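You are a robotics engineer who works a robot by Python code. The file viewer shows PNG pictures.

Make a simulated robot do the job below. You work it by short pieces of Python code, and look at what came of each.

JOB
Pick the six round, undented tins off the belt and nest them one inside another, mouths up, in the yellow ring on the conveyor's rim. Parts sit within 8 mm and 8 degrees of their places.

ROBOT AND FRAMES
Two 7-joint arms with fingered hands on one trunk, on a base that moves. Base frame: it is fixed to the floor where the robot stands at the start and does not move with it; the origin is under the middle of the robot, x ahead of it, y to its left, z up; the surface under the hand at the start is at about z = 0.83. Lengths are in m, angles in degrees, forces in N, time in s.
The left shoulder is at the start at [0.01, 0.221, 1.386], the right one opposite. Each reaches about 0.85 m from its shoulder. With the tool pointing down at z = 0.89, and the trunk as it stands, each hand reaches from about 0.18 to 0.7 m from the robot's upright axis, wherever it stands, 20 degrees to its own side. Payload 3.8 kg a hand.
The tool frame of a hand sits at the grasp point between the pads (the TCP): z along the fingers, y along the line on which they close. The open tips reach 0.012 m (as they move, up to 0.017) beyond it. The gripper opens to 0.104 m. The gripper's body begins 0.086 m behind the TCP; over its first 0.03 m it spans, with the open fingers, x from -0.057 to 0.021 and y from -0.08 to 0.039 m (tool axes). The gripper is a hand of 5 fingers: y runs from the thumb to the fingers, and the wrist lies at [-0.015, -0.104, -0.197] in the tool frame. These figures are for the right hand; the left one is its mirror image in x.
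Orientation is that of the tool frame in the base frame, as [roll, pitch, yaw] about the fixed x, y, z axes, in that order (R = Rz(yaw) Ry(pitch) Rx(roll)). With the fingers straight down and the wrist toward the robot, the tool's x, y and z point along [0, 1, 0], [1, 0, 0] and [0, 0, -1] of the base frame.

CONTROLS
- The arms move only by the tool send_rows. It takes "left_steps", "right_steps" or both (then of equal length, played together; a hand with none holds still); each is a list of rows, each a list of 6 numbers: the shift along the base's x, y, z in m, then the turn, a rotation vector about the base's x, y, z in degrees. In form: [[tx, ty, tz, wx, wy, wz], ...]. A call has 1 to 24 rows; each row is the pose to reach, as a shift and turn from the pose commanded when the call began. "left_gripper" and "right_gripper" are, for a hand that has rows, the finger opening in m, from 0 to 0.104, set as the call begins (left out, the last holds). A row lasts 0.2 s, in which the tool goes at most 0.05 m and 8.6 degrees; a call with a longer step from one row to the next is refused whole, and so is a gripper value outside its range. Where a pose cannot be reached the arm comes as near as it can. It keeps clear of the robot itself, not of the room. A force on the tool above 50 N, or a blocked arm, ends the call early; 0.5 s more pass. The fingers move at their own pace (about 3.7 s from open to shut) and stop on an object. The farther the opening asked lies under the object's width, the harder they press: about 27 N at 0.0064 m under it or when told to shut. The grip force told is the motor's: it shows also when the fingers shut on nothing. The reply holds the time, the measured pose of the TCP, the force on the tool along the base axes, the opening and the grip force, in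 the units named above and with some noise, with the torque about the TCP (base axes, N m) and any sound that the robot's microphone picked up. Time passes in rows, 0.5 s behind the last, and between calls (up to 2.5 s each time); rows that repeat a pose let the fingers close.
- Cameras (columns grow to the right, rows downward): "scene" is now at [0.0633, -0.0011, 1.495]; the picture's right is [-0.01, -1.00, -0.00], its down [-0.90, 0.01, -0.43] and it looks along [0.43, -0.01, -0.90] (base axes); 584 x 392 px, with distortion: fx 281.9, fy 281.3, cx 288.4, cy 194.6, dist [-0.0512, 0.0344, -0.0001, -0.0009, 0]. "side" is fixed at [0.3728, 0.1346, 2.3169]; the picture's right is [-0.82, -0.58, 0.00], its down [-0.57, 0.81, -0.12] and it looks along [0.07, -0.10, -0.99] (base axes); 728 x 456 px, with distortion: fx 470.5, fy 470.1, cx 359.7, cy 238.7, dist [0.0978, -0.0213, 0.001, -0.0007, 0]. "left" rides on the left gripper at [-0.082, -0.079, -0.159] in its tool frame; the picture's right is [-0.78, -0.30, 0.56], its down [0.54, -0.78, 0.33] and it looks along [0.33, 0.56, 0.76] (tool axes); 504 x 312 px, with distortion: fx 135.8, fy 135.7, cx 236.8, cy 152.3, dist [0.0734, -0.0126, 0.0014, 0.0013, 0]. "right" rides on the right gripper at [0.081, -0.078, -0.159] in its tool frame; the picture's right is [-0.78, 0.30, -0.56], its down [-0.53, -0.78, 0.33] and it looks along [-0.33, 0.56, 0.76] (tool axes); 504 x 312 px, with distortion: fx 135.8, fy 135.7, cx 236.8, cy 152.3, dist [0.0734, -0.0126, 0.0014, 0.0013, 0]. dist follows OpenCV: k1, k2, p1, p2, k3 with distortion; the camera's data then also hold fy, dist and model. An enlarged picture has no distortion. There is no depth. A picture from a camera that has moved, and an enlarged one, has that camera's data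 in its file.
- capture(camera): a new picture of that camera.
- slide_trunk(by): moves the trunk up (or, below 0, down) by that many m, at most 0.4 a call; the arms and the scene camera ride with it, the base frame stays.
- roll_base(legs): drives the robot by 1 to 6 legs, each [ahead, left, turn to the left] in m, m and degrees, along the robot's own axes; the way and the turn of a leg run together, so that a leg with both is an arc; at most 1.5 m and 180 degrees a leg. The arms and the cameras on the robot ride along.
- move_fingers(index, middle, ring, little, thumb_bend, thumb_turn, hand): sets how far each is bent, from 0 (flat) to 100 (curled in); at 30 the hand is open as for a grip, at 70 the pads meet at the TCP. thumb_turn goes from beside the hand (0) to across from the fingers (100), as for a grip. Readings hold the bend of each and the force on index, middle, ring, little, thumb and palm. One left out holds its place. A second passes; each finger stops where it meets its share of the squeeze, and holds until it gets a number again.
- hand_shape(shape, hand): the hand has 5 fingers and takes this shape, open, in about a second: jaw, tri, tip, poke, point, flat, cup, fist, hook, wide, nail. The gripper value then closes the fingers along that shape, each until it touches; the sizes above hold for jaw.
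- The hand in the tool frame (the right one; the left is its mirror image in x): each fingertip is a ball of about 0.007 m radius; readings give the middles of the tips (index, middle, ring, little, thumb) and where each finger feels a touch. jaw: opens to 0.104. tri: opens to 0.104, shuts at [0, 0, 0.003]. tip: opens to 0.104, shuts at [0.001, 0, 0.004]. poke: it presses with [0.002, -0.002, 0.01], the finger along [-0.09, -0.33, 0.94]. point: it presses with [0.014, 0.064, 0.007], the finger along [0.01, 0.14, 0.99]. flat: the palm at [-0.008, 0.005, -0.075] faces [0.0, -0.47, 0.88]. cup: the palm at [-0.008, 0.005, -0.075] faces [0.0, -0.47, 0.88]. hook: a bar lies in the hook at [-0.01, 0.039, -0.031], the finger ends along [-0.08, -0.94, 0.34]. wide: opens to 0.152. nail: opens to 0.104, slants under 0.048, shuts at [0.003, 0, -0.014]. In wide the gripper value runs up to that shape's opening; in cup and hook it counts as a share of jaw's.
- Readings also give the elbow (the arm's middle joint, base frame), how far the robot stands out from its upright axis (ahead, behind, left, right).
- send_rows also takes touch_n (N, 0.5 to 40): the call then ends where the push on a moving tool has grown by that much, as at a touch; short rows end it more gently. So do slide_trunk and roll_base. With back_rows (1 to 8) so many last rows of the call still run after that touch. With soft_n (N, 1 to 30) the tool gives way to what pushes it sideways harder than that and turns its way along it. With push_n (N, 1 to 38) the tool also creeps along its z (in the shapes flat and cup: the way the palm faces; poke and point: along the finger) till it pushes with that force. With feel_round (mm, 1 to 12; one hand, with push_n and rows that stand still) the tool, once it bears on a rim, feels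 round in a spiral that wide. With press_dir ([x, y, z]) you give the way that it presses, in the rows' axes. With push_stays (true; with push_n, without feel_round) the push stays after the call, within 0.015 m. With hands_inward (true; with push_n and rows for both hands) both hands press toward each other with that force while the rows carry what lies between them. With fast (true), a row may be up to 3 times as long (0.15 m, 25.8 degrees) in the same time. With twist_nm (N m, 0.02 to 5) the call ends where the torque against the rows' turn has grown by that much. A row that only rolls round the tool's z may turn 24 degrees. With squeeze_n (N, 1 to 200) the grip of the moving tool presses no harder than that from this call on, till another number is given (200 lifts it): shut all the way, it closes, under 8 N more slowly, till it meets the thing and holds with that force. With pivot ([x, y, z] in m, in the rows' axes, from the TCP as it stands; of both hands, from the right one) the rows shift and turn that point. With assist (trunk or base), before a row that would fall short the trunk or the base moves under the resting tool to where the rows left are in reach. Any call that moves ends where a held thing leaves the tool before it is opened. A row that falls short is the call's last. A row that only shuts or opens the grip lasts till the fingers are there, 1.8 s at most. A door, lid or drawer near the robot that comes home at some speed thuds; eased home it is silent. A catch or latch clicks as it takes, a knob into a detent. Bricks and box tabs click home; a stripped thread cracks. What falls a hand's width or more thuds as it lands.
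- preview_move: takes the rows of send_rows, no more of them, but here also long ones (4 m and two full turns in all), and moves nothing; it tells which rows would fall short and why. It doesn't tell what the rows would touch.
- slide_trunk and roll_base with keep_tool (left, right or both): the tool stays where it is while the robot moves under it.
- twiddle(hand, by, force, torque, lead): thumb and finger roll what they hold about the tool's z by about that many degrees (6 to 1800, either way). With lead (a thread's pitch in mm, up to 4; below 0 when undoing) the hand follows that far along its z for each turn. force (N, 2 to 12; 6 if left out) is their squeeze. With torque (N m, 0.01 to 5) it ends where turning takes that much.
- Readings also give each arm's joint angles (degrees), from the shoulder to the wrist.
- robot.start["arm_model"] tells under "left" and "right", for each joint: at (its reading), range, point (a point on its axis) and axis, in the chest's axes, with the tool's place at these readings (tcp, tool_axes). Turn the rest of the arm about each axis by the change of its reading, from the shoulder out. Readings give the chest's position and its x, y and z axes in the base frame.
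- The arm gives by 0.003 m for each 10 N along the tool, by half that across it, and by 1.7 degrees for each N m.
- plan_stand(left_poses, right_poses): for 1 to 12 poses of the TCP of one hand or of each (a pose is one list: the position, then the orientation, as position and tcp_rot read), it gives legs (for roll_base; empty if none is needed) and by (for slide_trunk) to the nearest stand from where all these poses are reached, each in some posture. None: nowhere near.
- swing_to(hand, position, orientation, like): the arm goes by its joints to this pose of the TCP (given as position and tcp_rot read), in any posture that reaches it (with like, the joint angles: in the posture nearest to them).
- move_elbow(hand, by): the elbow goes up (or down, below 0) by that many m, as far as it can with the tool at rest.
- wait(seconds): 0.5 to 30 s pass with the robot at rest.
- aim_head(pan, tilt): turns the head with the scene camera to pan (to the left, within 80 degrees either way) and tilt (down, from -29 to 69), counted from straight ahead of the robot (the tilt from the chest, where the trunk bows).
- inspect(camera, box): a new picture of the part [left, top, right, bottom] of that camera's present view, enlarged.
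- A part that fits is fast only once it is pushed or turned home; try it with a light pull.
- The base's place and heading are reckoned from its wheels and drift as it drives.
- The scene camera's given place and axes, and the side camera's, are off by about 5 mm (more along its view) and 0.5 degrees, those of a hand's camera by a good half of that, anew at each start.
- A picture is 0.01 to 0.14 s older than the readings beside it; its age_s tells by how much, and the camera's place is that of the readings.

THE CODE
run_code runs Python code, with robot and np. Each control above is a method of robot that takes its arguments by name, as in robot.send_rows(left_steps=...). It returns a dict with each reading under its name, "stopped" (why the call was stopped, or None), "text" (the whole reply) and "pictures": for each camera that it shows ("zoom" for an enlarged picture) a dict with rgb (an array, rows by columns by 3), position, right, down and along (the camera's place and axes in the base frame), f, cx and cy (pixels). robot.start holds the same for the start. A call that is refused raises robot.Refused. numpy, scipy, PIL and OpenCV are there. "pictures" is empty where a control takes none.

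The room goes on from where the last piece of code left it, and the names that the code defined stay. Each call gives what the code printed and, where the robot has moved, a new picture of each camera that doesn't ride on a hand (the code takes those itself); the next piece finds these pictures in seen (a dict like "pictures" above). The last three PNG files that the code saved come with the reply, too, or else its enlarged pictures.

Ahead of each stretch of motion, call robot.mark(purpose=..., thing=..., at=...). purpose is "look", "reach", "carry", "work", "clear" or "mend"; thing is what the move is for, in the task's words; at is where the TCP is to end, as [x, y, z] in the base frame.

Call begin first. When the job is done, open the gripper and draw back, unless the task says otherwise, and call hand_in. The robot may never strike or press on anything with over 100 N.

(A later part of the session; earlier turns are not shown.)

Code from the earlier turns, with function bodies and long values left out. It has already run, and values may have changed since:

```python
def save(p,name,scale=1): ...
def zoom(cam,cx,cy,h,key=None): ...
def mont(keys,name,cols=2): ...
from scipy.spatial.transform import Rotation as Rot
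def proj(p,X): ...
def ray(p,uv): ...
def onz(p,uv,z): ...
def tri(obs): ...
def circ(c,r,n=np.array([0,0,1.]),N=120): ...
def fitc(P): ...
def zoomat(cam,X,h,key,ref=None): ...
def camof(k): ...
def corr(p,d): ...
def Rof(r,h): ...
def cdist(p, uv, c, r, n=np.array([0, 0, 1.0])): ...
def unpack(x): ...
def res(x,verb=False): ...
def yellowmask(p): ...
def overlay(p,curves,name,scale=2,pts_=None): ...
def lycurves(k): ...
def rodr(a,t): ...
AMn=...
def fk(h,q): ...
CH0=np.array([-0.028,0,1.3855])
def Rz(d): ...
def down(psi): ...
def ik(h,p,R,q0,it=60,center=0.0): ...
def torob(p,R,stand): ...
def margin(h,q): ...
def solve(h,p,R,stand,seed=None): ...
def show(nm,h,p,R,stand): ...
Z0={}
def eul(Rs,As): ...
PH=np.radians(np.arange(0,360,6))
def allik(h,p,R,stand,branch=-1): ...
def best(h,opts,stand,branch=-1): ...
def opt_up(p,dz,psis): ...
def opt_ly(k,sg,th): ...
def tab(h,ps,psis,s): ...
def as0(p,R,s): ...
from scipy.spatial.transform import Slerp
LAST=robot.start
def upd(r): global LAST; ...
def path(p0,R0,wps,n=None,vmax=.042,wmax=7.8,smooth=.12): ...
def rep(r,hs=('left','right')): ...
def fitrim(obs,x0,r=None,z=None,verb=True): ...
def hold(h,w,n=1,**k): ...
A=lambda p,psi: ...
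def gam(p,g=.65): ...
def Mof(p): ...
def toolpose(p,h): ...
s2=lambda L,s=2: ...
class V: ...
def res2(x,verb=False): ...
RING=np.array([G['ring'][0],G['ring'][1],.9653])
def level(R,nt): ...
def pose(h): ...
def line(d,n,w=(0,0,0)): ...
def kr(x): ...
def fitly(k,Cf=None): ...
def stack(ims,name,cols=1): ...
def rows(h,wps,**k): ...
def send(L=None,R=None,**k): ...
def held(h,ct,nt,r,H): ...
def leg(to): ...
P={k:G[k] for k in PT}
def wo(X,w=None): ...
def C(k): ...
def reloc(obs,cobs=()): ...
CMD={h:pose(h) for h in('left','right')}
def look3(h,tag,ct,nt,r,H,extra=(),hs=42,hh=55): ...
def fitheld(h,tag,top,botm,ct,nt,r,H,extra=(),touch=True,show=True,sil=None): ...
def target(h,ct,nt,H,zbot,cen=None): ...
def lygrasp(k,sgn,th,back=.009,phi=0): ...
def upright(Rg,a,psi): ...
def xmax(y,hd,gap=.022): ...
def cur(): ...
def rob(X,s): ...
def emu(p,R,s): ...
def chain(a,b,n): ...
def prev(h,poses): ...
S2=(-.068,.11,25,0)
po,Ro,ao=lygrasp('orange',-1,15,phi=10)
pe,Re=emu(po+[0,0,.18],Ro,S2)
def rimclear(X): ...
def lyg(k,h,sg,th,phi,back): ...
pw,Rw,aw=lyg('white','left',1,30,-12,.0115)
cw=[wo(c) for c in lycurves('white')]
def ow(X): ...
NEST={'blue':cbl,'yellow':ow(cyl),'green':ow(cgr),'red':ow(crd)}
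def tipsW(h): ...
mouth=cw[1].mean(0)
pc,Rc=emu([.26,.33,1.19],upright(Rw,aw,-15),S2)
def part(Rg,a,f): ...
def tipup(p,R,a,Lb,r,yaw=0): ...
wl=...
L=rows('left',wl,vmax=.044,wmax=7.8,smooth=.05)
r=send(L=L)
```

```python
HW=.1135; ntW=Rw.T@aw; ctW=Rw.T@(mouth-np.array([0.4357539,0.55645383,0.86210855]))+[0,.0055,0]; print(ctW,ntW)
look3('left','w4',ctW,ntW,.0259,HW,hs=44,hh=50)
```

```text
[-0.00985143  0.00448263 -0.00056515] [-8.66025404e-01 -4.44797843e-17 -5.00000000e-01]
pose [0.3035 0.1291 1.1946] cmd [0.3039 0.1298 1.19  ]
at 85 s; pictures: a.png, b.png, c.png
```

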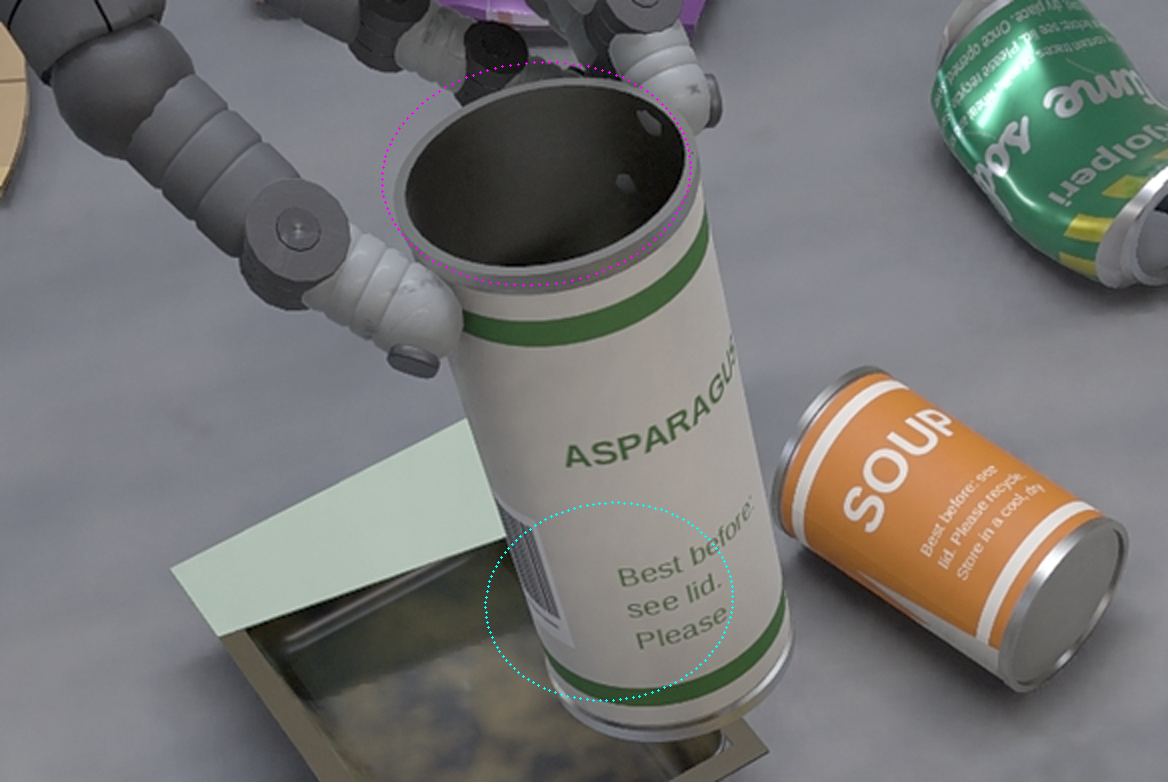

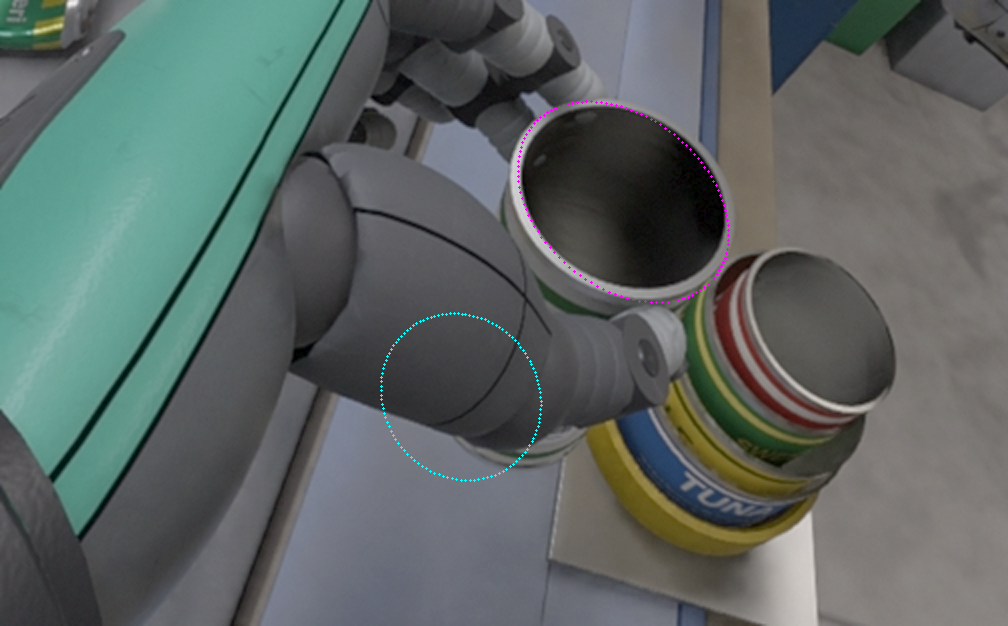

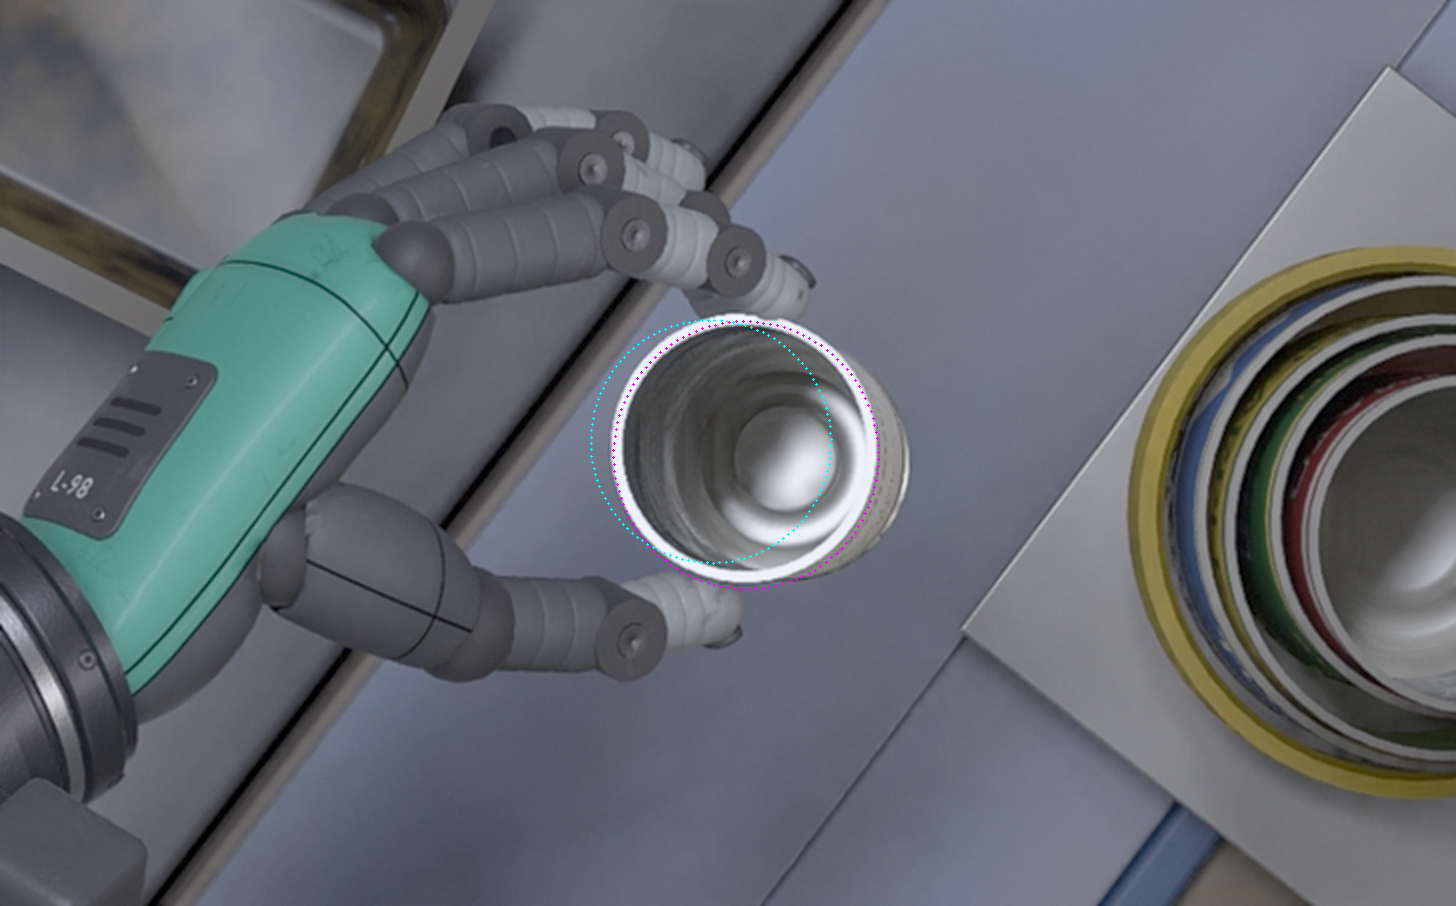

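```python
ctW,ntW=fitheld('left','w4',{'s':[(393,195),(460,105),(580,77),(697,152),(640,240),(510,278)],'l':[(509,180),(595,99),(690,140),(734,225),(655,303),(555,262)],'d':[(611,448),(745,313),(879,448),(745,583)]},
 {'s':[(545,680),(590,725),(665,741),(750,712),(795,635)],'l':[(520,468),(575,445),(470,452)],'d':[(911,462),(880,540)]},ctW,ntW,.0259,HW,sil={'s':[(470,420),(540,630),(720,280),(780,570)]})
robot.mark(purpose='reach',thing='orange tin',at=wo(po).tolist())
r=upd(robot.move_elbow(hand='right',by=.09)); rep(r,['right'])
e=rob(r['right_elbow'],cur()); print('elbow at S2',Rz(25)@e+[S2[0],S2[1],0])
def arc(l,t):
    x,y,hd=cur(); th=l[2]*t; d=Rz(hd+th/2)@np.array([l[0],l[1],0])*t*np.sinc(th/360); return (x+d[0],y+d[1],hd+th)
S2=(-.072,.115,25,0); l=leg(S2); print(l)
for t_ in np.linspace(0,1,6):
    s=arc(l,t_); f=lambda v:np.round(Rz(s[2])@np.array(v)+[s[0],s[1],0],3)
    print(np.round(s,3),'knee',f([.076,.128,.9])[:2],f([.076,-.13,.9])[:2],'elbow',f(e),'Rtcp',f(rob(CMD['right'][0],cur())))
```

```text
top [0.3015 0.1219 1.2019] bottom [0.2857 0.1165 1.0896] tilt [7.97 2.71] res [ 0.6  2.3  1.1  0.8  0.7  1.   0.6  1.3 -0.7  1.2  1.6 -1.7  3.   1.3
 -1.   0.3  3.4  0.5  1.3  1.6  0.1 -0.7  0.5 -0.5 -0.6 -0.4 -0.3 -0.3
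  0.9  0.4 -0.2 -0.3  0.4]
tool [-0.0088  0.0057  0.0006] [-0.779  0.014 -0.627]
t 85.7 stopped None base [-0.076, 0.2377, -24.7] chest [-0.1019, 0.2464, 1.3841] ['right hand out of reach, approached as far as the arm can: row 1']
right {'position': [0.1964, -0.2819, 1.0428], 'tcp_rot': [-169.0, 14.4, -23.7], 'wrist_force': [0.4, -0.2, 0.6], 'grip_width': 0.0873, 'gripper_force': 0.1, 'finger forces': [0.0, 0.0, 0.0, 0.0, 0.0, 0.1], 'bend': [36.0, 36.0, 36.0, 37.0, 37.0, 98.0], 'fingertips': [[0.0056, 0.0513, 0.0045], [-0.0116, 0.0515, 0.0039], [-0.0267, 0.0526, -0.0002], [-0.0434, 0.0502, -0.015], [-0.0004, -0.052, 0.0035]], 'joint angles': [42.1, -20.5, 37.4, 80.3, -69.2, -100.1, 47.7], 'elbow': [0.0625, 0.018, 1.1915]}
elbow at S2 [0.18913862 0.07352985 1.1915    ]
[0.0037966751765223282, -0.1266433137843303, 49.7]
[ -0.076   0.238 -24.7  ] knee [0.047 0.322] [-0.061  0.088] elbow [0.063 0.018 1.192] Rtcp [ 0.193 -0.281  1.043]
[ -0.084   0.214 -14.76 ] knee [0.022 0.318] [-0.043  0.069] elbow [0.091 0.021 1.192] Rtcp [ 0.271 -0.251  1.043]
[-0.087  0.189 -4.82 ] knee [-0.001  0.31 ] [-0.023  0.053] elbow [0.118 0.029 1.192] Rtcp [ 0.342 -0.208  1.043]
[-0.087  0.163  5.12 ] knee [-0.022  0.298] [0.001 0.041] elbow [0.143 0.042 1.192] Rtcp [ 0.405 -0.153  1.043]
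[-0.081  0.139 15.06 ] knee [-0.041  0.282] [0.026 0.033] elbow [0.166 0.058 1.192] Rtcp [ 0.457 -0.088  1.043]
[-0.072  0.115 25.   ] knee [-0.057  0.263] [0.052 0.029] elbow [0.185 0.079 1.192] Rtcp [ 0.498 -0.015  1.043]
at 86 s; pictures: scene, side, a.png, b.png, c.png
```

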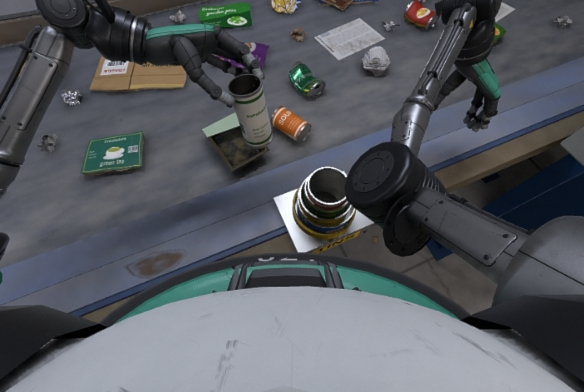

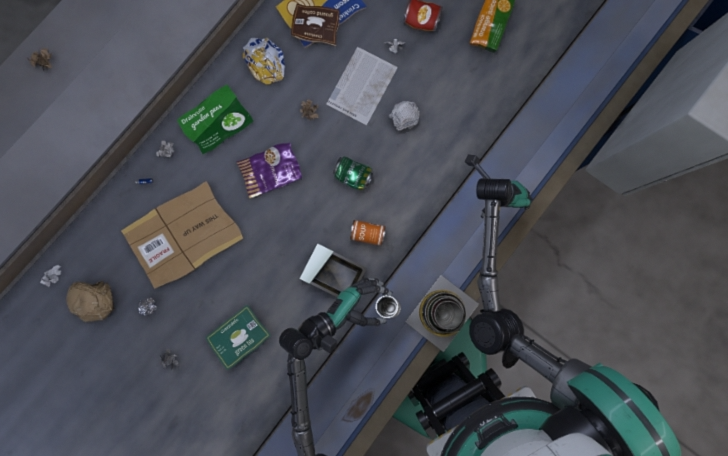

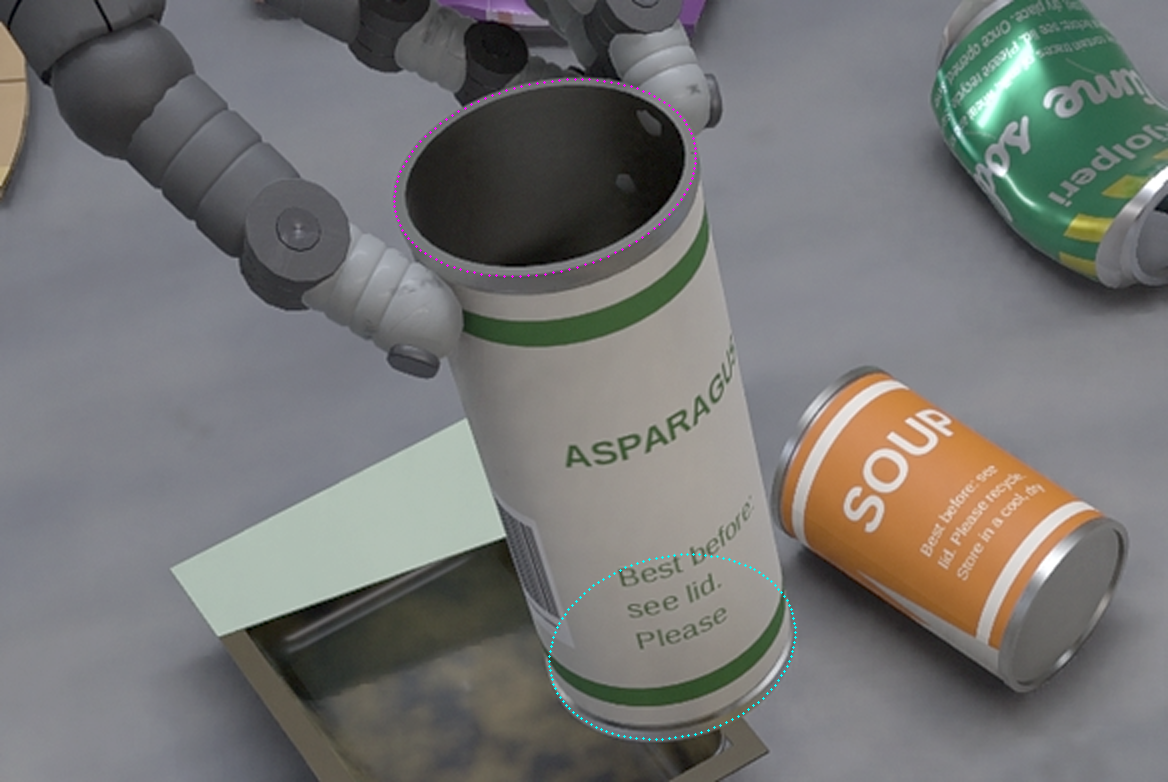

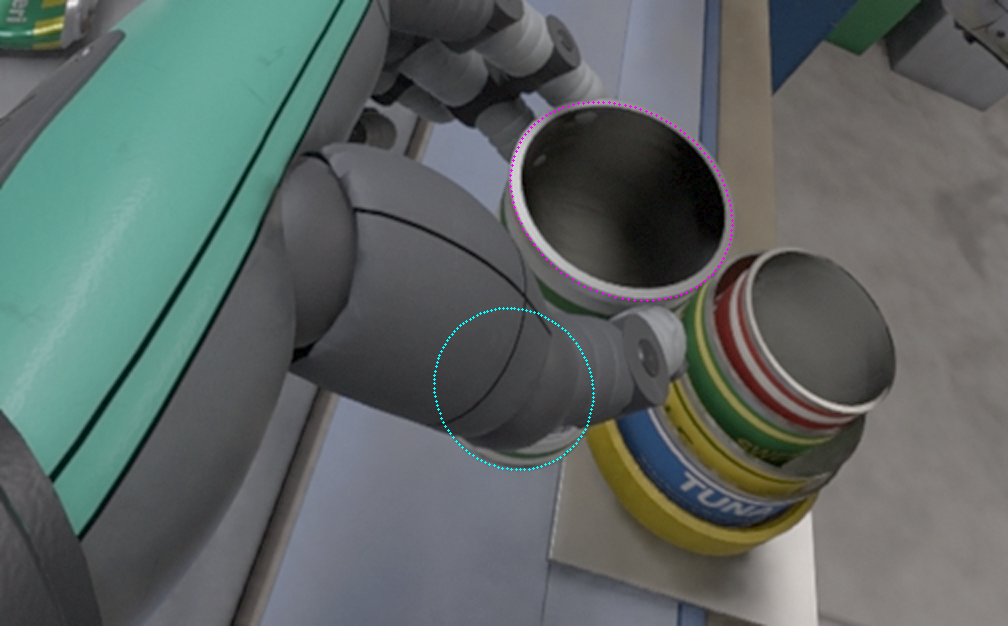

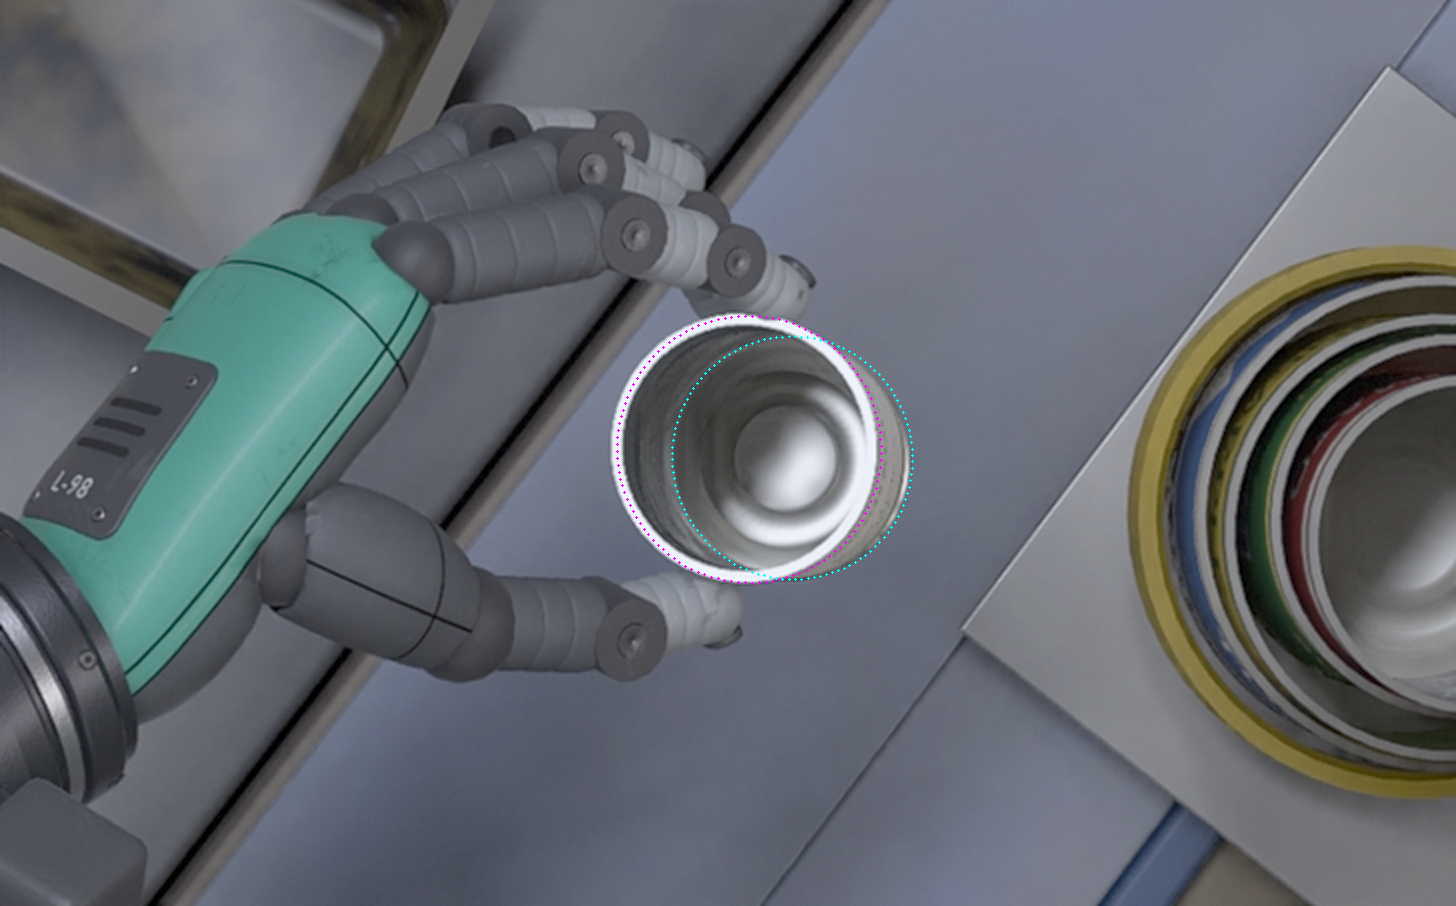

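```python
def family(h,p,R,stand):
    pr,Rr=torob(p,R,stand); z=Z0[h]; W=pr+Rr@z['w']-z['Ps'][1]; d=np.linalg.norm(W)
    q4=np.interp(-d,-z['d'],z['q4']); R4=rodr(z['As'][3],np.radians(q4)); W0=R4@(z['Ps'][5]-z['Ps'][3])+z['Ps'][3]-z['Ps'][1]
    ax=np.cross(W0,W); R0=Rot.from_rotvec(ax/np.linalg.norm(ax)*np.arctan2(np.linalg.norm(ax),W0@W)); Rs=Rot.from_rotvec(np.outer(PH,W/d))*R0
    Rw_=(Rs*Rot.from_matrix(R4)).inv()*Rot.from_matrix(Rr@z['R'].T)
    Q=np.concatenate([np.c_[a,np.full(len(PH),q4),b] for a in eul(Rs,z['As'][:3]) for b in eul(Rw_,z['As'][4:])]); lo,hi=AMn[h]['rg'].T
    return Q[(np.minimum(Q-lo,hi-Q).min(1)>-12)&(Q[:,5]<0)&(Q[:,1]<90)]
def elb(h,q,s): return Rz(s[2])@(fk(h,q)[2][3]+CH0)+[s[0],s[1],0]
F=family('right',pe,Re,cur())
for q in F: print(np.round(q),np.round(elb('right',q,S2),2))
def track(h,q,seq,s,n=6):
    for a,b in zip(seq[:-1],seq[1:]):
        for w in chain(a,b,n): q,e=ik(h,*torob(*w,s),q)
        print('  ',np.round(b[0],2),np.round(q),round(e*1000,1),'elbow',np.round(elb(h,q,s),2))
    return q
def oseq(psi):
    tu=tipup(po,Ro,ao,.09,.031,yaw=25); return [(po+[0,0,.18],Ro),(po,Ro)]+tu+chain((po+[-.03,-.01,.22],Rz(60)@part(Ro,ao,.9)),(RING+[0,0,.22],upright(Ro,ao,psi)),3)+[(RING+[0,0,.125],upright(Ro,ao,psi))]
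for zt in(1.25,1.3):
    q=min([q for q in F if q[2]<0],key=lambda q:abs(elb('right',q,S2)[2]-zt)); print(zt,np.round(q)); track('right',q,oseq(80),S2)
    q0=np.array(LAST['right_joint angles'])
    print([np.round(Rz(cur()[2])@(fk('right',q0+(q-q0)*t)[0]+CH0)+[*cur()[:2],0],2).tolist() for t in np.linspace(0,1,7)]); print([np.round(elb('right',q0+(q-q0)*t,cur()),2).tolist() for t in np.linspace(0,1,7)])
```

```text
[  31.    7.    4.   81.  -28. -120.   66.] [ 0.21 -0.04  1.15]
[  32.    3.    8.   81.  -35. -118.   62.] [ 0.2  -0.02  1.15]
[  33.   -1.   12.   81.  -41. -116.   59.] [ 0.2  -0.01  1.15]
[  34.   -5.   17.   81.  -47. -113.   56.] [0.19 0.01 1.16]
[  35.   -9.   21.   81.  -53. -110.   53.] [0.19 0.03 1.16]
[  37.  -12.   26.   81.  -58. -107.   51.] [0.19 0.05 1.17]
[  39.  -16.   31.   81.  -63. -104.   49.] [0.18 0.06 1.18]
[  41.  -19.   36.   81.  -68. -101.   48.] [0.18 0.08 1.19]
[ 44. -23.  42.  81. -73. -97.  46.] [0.18 0.09 1.2 ]
[ 47. -26.  47.  81. -78. -94.  45.] [0.18 0.11 1.21]
[ 50. -28.  53.  81. -83. -90.  45.] [0.18 0.12 1.23]
[ 54. -30.  59.  81. -88. -86.  45.] [0.18 0.13 1.24]
[ 59. -32.  66.  81. -92. -83.  45.] [0.18 0.14 1.26]
[ 63. -34.  73.  81. -97. -79.  45.] [0.19 0.14 1.28]
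[  68.  -35.   80.   81. -102.  -75.   45.] [0.19 0.15 1.29]
[  83.  -34.  102.   81. -118.  -65.   49.] [0.2  0.16 1.35]
[  88.  -33.  109.   81. -123.  -62.   52.] [0.21 0.15 1.37]
[  92.  -32.  116.   81. -129.  -59.   54.] [0.21 0.15 1.38]
[  96.  -30.  122.   81. -136.  -56.   57.] [0.22 0.14 1.4 ]
[ 100.  -28.  128.   81. -142.  -54.   60.] [0.23 0.14 1.41]
[ 103.  -25.  134.   81. -149.  -52.   64.] [0.23 0.13 1.43]
[ 107.  -22.  140.   81. -157.  -50.   68.] [0.24 0.12 1.44]
[ 109.  -19.  145.   81. -164.  -49.   73.] [0.25 0.11 1.46]
[ 111.  -15.  150.   81. -172.  -48.   78.] [0.26 0.09 1.47]
[ 113.   32. -154.   81.  106.  -72.  119.] [ 0.31 -0.11  1.46]
[ 111.   36. -148.   81.  101.  -76.  119.] [ 0.32 -0.12  1.45]
[ 108.   39. -142.   81.   97.  -79.  120.] [ 0.32 -0.14  1.44]
[ 104.   42. -135.   81.   92.  -83.  120.] [ 0.32 -0.15  1.42]
[ 100.   45. -128.   81.   87.  -87.  120.] [ 0.31 -0.16  1.41]
[  95.   47. -120.   81.   82.  -90.  120.] [ 0.31 -0.17  1.39]
[  90.   49. -112.   81.   78.  -94.  119.] [ 0.31 -0.17  1.37]
[  84.   50. -103.   81.   73.  -98.  118.] [ 0.31 -0.18  1.36]
[  77.   51.  -94.   81.   68. -101.  117.] [ 0.3  -0.18  1.34]
[  71.   51.  -84.   81.   63. -104.  116.] [ 0.3  -0.19  1.32]
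[  64.   50.  -75.   81.   57. -108.  114.] [ 0.29 -0.19  1.3 ]
[  58.   49.  -66.   81.   52. -111.  111.] [ 0.29 -0.18  1.28]
[  53.   47.  -58.   81.   46. -113.  109.] [ 0.28 -0.18  1.27]
[  48.   44.  -50.   81.   40. -116.  106.] [ 0.28 -0.17  1.25]
[  44.   41.  -43.   81.   34. -118.  103.] [ 0.27 -0.17  1.23]
[  41.   38.  -36.   81.   28. -120.   99.] [ 0.26 -0.16  1.22]
[  38.   35.  -30.   81.   21. -121.   95.] [ 0.25 -0.15  1.21]
[  36.   31.  -25.   81.   14. -123.   91.] [ 0.25 -0.14  1.19]
[  34.   27.  -19.   81.    7. -123.   87.] [ 0.24 -0.12  1.18]
[  33.   23.  -14.   81.   -0. -123.   82.] [ 0.23 -0.11  1.17]
[  32.   19.  -10.   81.   -8. -123.   78.] [ 0.23 -0.09  1.17]
[  31.   15.   -5.   81.  -15. -122.   74.] [ 0.22 -0.08  1.16]
[  31.   11.   -1.   81.  -22. -121.   69.] [ 0.21 -0.06  1.16]
1.25 [  48.   44.  -50.   81.   40. -116.  106.]
   [ 0.5  -0.02  0.86] [ 43.  30. -56.  50.  33. -90. 104.] 0.1 elbow [ 0.26 -0.11  1.2 ]
   [ 0.5  -0.02  0.89] [ 33.  45. -55.  78.  30. -84. 114.] 0.0 elbow [ 0.24 -0.19  1.21]
   [ 0.5  -0.02  0.91] [ 25.  56. -53.  94.  23. -71. 123.] 0.0 elbow [ 0.21 -0.25  1.23]
   [ 0.5  -0.02  0.93] [ 16.  65. -51. 102.  11. -53. 136.] 0.0 elbow [ 0.19 -0.29  1.25]
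   [ 0.5  -0.02  0.95] [  5.  70. -47. 103. -11. -37. 158.] 0.0 elbow [ 0.17 -0.31  1.27]
   [ 0.37 -0.01  1.12] [-47.  64.  25. 106. -34.  48. 162.] 0.1 elbow [ 0.09 -0.35  1.29]
   [0.26 0.02 1.15] [-49.  68.  26. 114. -34.  65. 160.] 0.0 elbow [ 0.1  -0.35  1.3 ]
   [0.15 0.04 1.19] [-44.  80.  16. 125. -30.  70. 156.] 0.1 elbow [ 0.15 -0.35  1.33]
   [0.15 0.04 1.09] [-16.  69. -20. 113. -41.  73. 150.] 0.0 elbow [ 0.14 -0.33  1.27]
[[0.2, -0.28, 1.04], [0.26, -0.32, 1.11], [0.3, -0.32, 1.15], [0.32, -0.31, 1.17], [0.32, -0.29, 1.14], [0.27, -0.28, 1.1], [0.19, -0.28, 1.04]]
[[0.06, 0.02, 1.19], [0.06, -0.02, 1.19], [0.04, -0.07, 1.2], [0.02, -0.11, 1.21], [-0.0, -0.15, 1.22], [-0.03, -0.19, 1.23], [-0.07, -0.21, 1.25]]
1.3 [  64.   50.  -75.   81.   57. -108.  114.]
   [ 0.5  -0.02  0.86] [ 53.  34. -80.  50.  52. -85. 110.] 0.1 elbow [ 0.28 -0.12  1.23]
   [ 0.5  -0.02  0.89] [ 50.  50. -81.  78.  43. -77. 123.] 0.0 elbow [ 0.27 -0.2   1.25]
   [ 0.5  -0.02  0.91] [ 46.  61. -81.  94.  30. -66. 134.] 0.0 elbow [ 0.25 -0.25  1.27]
   [ 0.5  -0.02  0.93] [ 41.  69. -81. 102.  13. -51. 147.] 0.0 elbow [ 0.22 -0.28  1.29]
   [ 0.5  -0.02  0.95] [ 33.  75. -79. 103. -14. -38. 171.] 0.0 elbow [ 0.2 -0.3  1.3]
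   [ 0.37 -0.01  1.12] [-47.  64.  25. 106. -34.  48. 162.] 0.1 elbow [ 0.09 -0.35  1.29]
   [0.26 0.02 1.15] [-49.  68.  26. 114. -34.  65. 160.] 0.0 elbow [ 0.1  -0.35  1.3 ]
   [0.15 0.04 1.19] [-44.  80.  16. 125. -30.  70. 156.] 0.1 elbow [ 0.15 -0.35  1.33]
   [0.15 0.04 1.09] [-16.  69. -20. 113. -41.  73. 150.] 0.0 elbow [ 0.14 -0.33  1.27]
[[0.2, -0.28, 1.04], [0.29, -0.32, 1.15], [0.36, -0.31, 1.22], [0.39, -0.27, 1.23], [0.37, -0.25, 1.19], [0.31, -0.26, 1.11], [0.19, -0.28, 1.04]]
[[0.06, 0.02, 1.19], [0.06, -0.03, 1.2], [0.06, -0.08, 1.22], [0.04, -0.13, 1.24], [0.01, -0.17, 1.26], [-0.02, -0.21, 1.28], [-0.07, -0.23, 1.3]]
at 86 s; pictures: none, as the robot has not moved
```

```python
Ro5=lygrasp('orange',-1,5,phi=6)[1]; pe,Re=emu(po+[0,0,.185],Ro5,S2)
F=family('right',pe,Re,cur()); q=min([q for q in F if q[2]<0],key=lambda q:abs(elb('right',q,S2)[2]-1.26)); print(np.round(q))
def oseq(psi,po=po,Ro=Ro,ao=ao):
    Ru=upright(Ro,ao,psi); tu=tipup(po,Ro,ao,.09,.031,yaw=80)
    return [(po,Ro)]+tu+[(po+[-.06,0,.22],Rz(112)@part(Ro,ao,.92)),([.25,.02,1.195],Rz(-10)@Ru),(RING+[0,0,.22],Ru),(RING+[0,0,.125],Ru)]
track('right',q,[(po+[0,0,.185],Ro5)]+oseq(80),S2)
robot.mark(purpose='mend',thing='orange tin',at=pe.tolist())
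r=upd(robot.swing_to(hand='right',position=pe.tolist(),orientation=Rot.from_matrix(Re).as_euler('xyz',degrees=True).tolist(),like=q.tolist())); rep(r)
CMD['right']=(pe,Re)
print(prev('right',[emu(*w,S2) for w in oseq(80)]))
print('elbow at S2',Rz(25)@rob(r['right_elbow'],cur())+[S2[0],S2[1],0])
```

```text
[  48.   50.  -54.   91.   40. -111.  116.]
   [ 0.5  -0.02  0.86] [ 45.  31. -61.  50.  37. -89. 105.] 0.1 elbow [ 0.26 -0.12  1.21]
   [ 0.5  -0.02  0.89] [ 36.  50. -61.  82.  31. -76. 106.] 0.0 elbow [ 0.24 -0.21  1.23]
   [ 0.5  -0.02  0.91] [ 28.  65. -60.  94.  30. -49. 100.] 0.0 elbow [ 0.21 -0.27  1.26]
   [ 0.5  -0.02  0.93] [ 31.  73. -68.  90.  59. -15.  67.] 0.1 elbow [ 0.21 -0.3   1.3 ]
   [ 0.5  -0.02  0.95] [ 22.  64. -49.  69. 141. -37. -29.] 0.0 elbow [ 0.2  -0.28  1.26]
   [ 0.44 -0.02  1.08] [ 34.  61. -47.  56. 146. -87. -32.] 0.0 elbow [ 0.23 -0.26  1.26]
   [0.25 0.02 1.2 ] [ 21.  92. -49. 111. 164. -72. -34.] 19.3 elbow [ 0.18 -0.34  1.38]
   [0.15 0.04 1.19] [ 26.  93. -59. 125. 161. -66. -35.] 0.0 elbow [ 0.17 -0.34  1.38]
   [0.15 0.04 1.09] [ 21.  81. -64. 113. 153. -66. -41.] 0.0 elbow [ 0.19 -0.32  1.32]
t 89.9 stopped None base [-0.076, 0.2377, -24.7] chest [-0.1022, 0.2461, 1.3844] []
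left {'position': [0.3059, 0.1296, 1.1943], 'tcp_rot': [-179.7, 59.6, 25.4], 'wrist_force': [0.1, 0.1, -1.0], 'grip_width': 0.0474, 'gripper_force': 5.1, 'finger forces': [3.3, 1.9, 0.0, 0.1, 5.1, 0.0], 'bend': [47.0, 48.0, 33.0, 40.0, 60.0, 99.0], 'fingertips': [[-0.0072, 0.0358, 0.0055], [0.0111, 0.0336, 0.0061], [0.0281, 0.0563, -0.0009], [0.0415, 0.0483, -0.015], [-0.0019, -0.0256, 0.004]], 'joint angles': [25.4, 38.5, -21.7, 103.8, 103.2, -74.7, 12.0], 'elbow': [0.2142, 0.5356, 1.1841]}
right {'position': [0.1911, -0.2868, 1.0467], 'tcp_rot': [-174.1, 4.9, -26.1], 'wrist_force': [-0.3, 0.4, 0.4], 'grip_width': 0.0873, 'gripper_force': 0.0, 'finger forces': [0.0, 0.0, 0.0, 0.0, 0.0, 0.0], 'bend': [36.0, 36.0, 36.0, 37.0, 37.0, 98.0], 'fingertips': [[0.0056, 0.0513, 0.0045], [-0.0116, 0.0515, 0.0039], [-0.0267, 0.0526, -0.0002], [-0.0434, 0.0502, -0.015], [-0.0004, -0.052, 0.0035]], 'joint angles': [47.2, 49.5, -53.1, 90.9, 38.8, -112.0, 116.5], 'elbow': [-0.0967, -0.2272, 1.2556]}
every row is in reach
elbow at S2 [ 0.26917596 -0.2014798   1.2556    ]
at 90 s; pictures: scene, side
```

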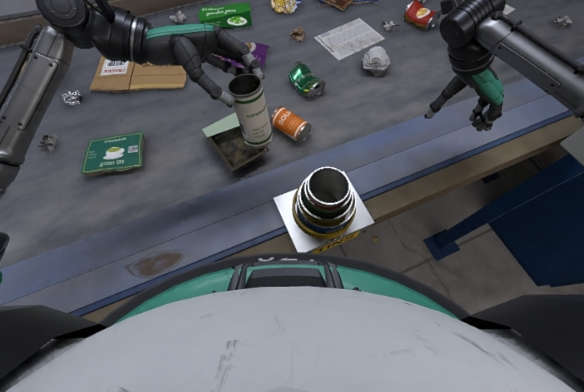

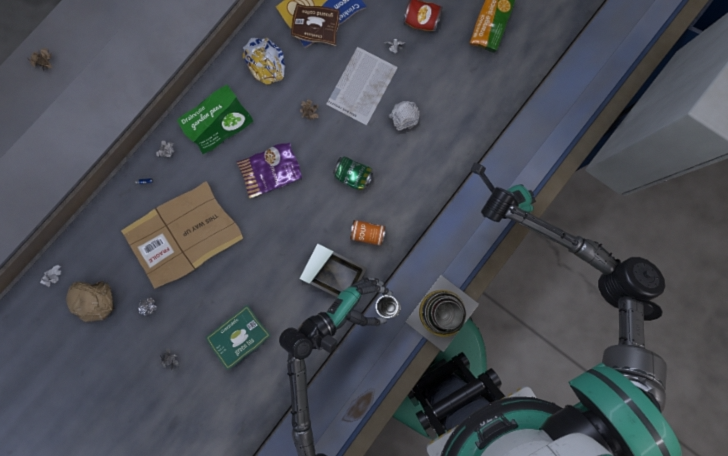

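```python
robot.mark(purpose='reach',thing='orange tin',at=wo(po).tolist())
r=upd(robot.roll_base(legs=[leg(S2)])); rep(r); print(r.get('left_touch'))
```

```text
t 92.8 stopped None base [-0.0661, 0.1148, 27.6] chest [-0.096, 0.1029, 1.3852] []
left {'position': [0.2458, 0.3579, 1.1942], 'tcp_rot': [-179.8, 59.5, 77.9], 'wrist_force': [0.4, -0.2, -1.1], 'grip_width': 0.0474, 'gripper_force': 5.4, 'finger forces': [3.3, 1.9, 0.0, 0.0, 5.1, 0.0], 'bend': [47.0, 48.0, 33.0, 40.0, 60.0, 99.0], 'fingertips': [[-0.0072, 0.0358, 0.0055], [0.0111, 0.0336, 0.0061], [0.0281, 0.0563, -0.0009], [0.0415, 0.0483, -0.015], [-0.0019, -0.0256, 0.004]], 'joint angles': [25.4, 38.5, -21.7, 103.8, 103.2, -74.7, 12.0], 'elbow': [-0.1349, 0.527, 1.1856]}
right {'position': [0.5084, 0.0142, 1.0469], 'tcp_rot': [-174.1, 5.1, 26.8], 'wrist_force': [0.0, -1.4, 0.3], 'grip_width': 0.0873, 'gripper_force': 0.1, 'finger forces': [0.0, 0.0, 0.0, 0.1, 0.1, 0.1], 'bend': [36.0, 36.0, 36.0, 37.0, 37.0, 98.0], 'fingertips': [[0.0056, 0.0513, 0.0045], [-0.0116, 0.0515, 0.0039], [-0.0267, 0.0526, -0.0002], [-0.0434, 0.0502, -0.015], [-0.0004, -0.052, 0.0035]], 'joint angles': [47.3, 49.4, -53.0, 90.7, 38.8, -112.0, 116.3], 'elbow': [0.2845, -0.1788, 1.258]}
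[[-0.0074, 0.0312, 0.0054], [0.0104, 0.0295, 0.0077], None, None, [-0.0023, -0.0206, 0.0047]]
at 93 s; pictures: scene, side
```

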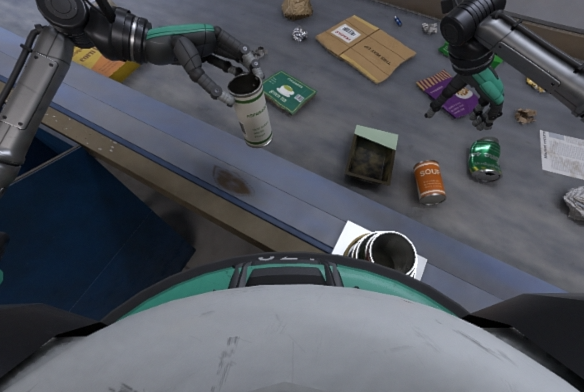

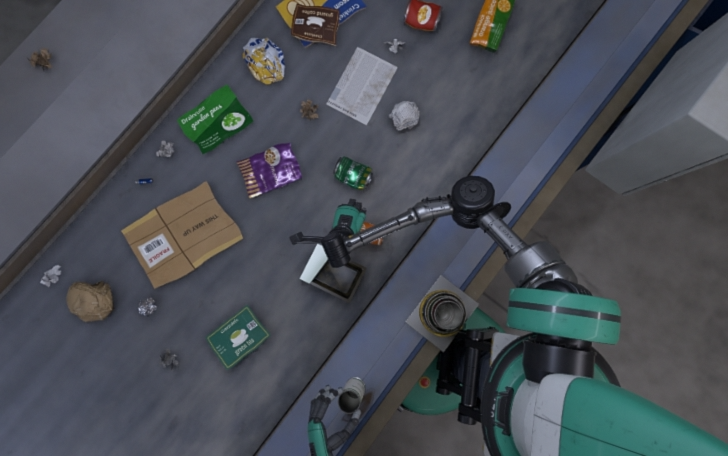

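```python
CMD={h:pose(h) for h in('left','right')}
co=[wo(c) for c in lycurves('orange')]
zoomat('scene',wo(RING)+[0,0,.05],58,'s_p2'); zoomat('scene',wo([.5,.06,.87]),48,'s_l2'); zoomat('right',wo([.48,-.02,.86]),40,'r_o1')
RAD={'blue':.0563,'yellow':.0495,'green':.0422,'red':.0364,'orange':.031,'white':.0259}
overlay(gam(C('s_p2')),[wo(np.array([P['P1'],P['P2'],P['P3']]))]+[circ(wo(NEST[k]),RAD[k]) for k in('red','blue')],'a.png',2)
overlay(gam(C('s_l2')),[wo(np.array([P['L1'],P['L2']]))]+co,'b.png',2); overlay(gam(C('r_o1')),[wo(np.array([P['L1'],P['L2']]))]+co,'c.png',2)
```

```text
at 93 s; pictures: a.png, b.png, c.png
```

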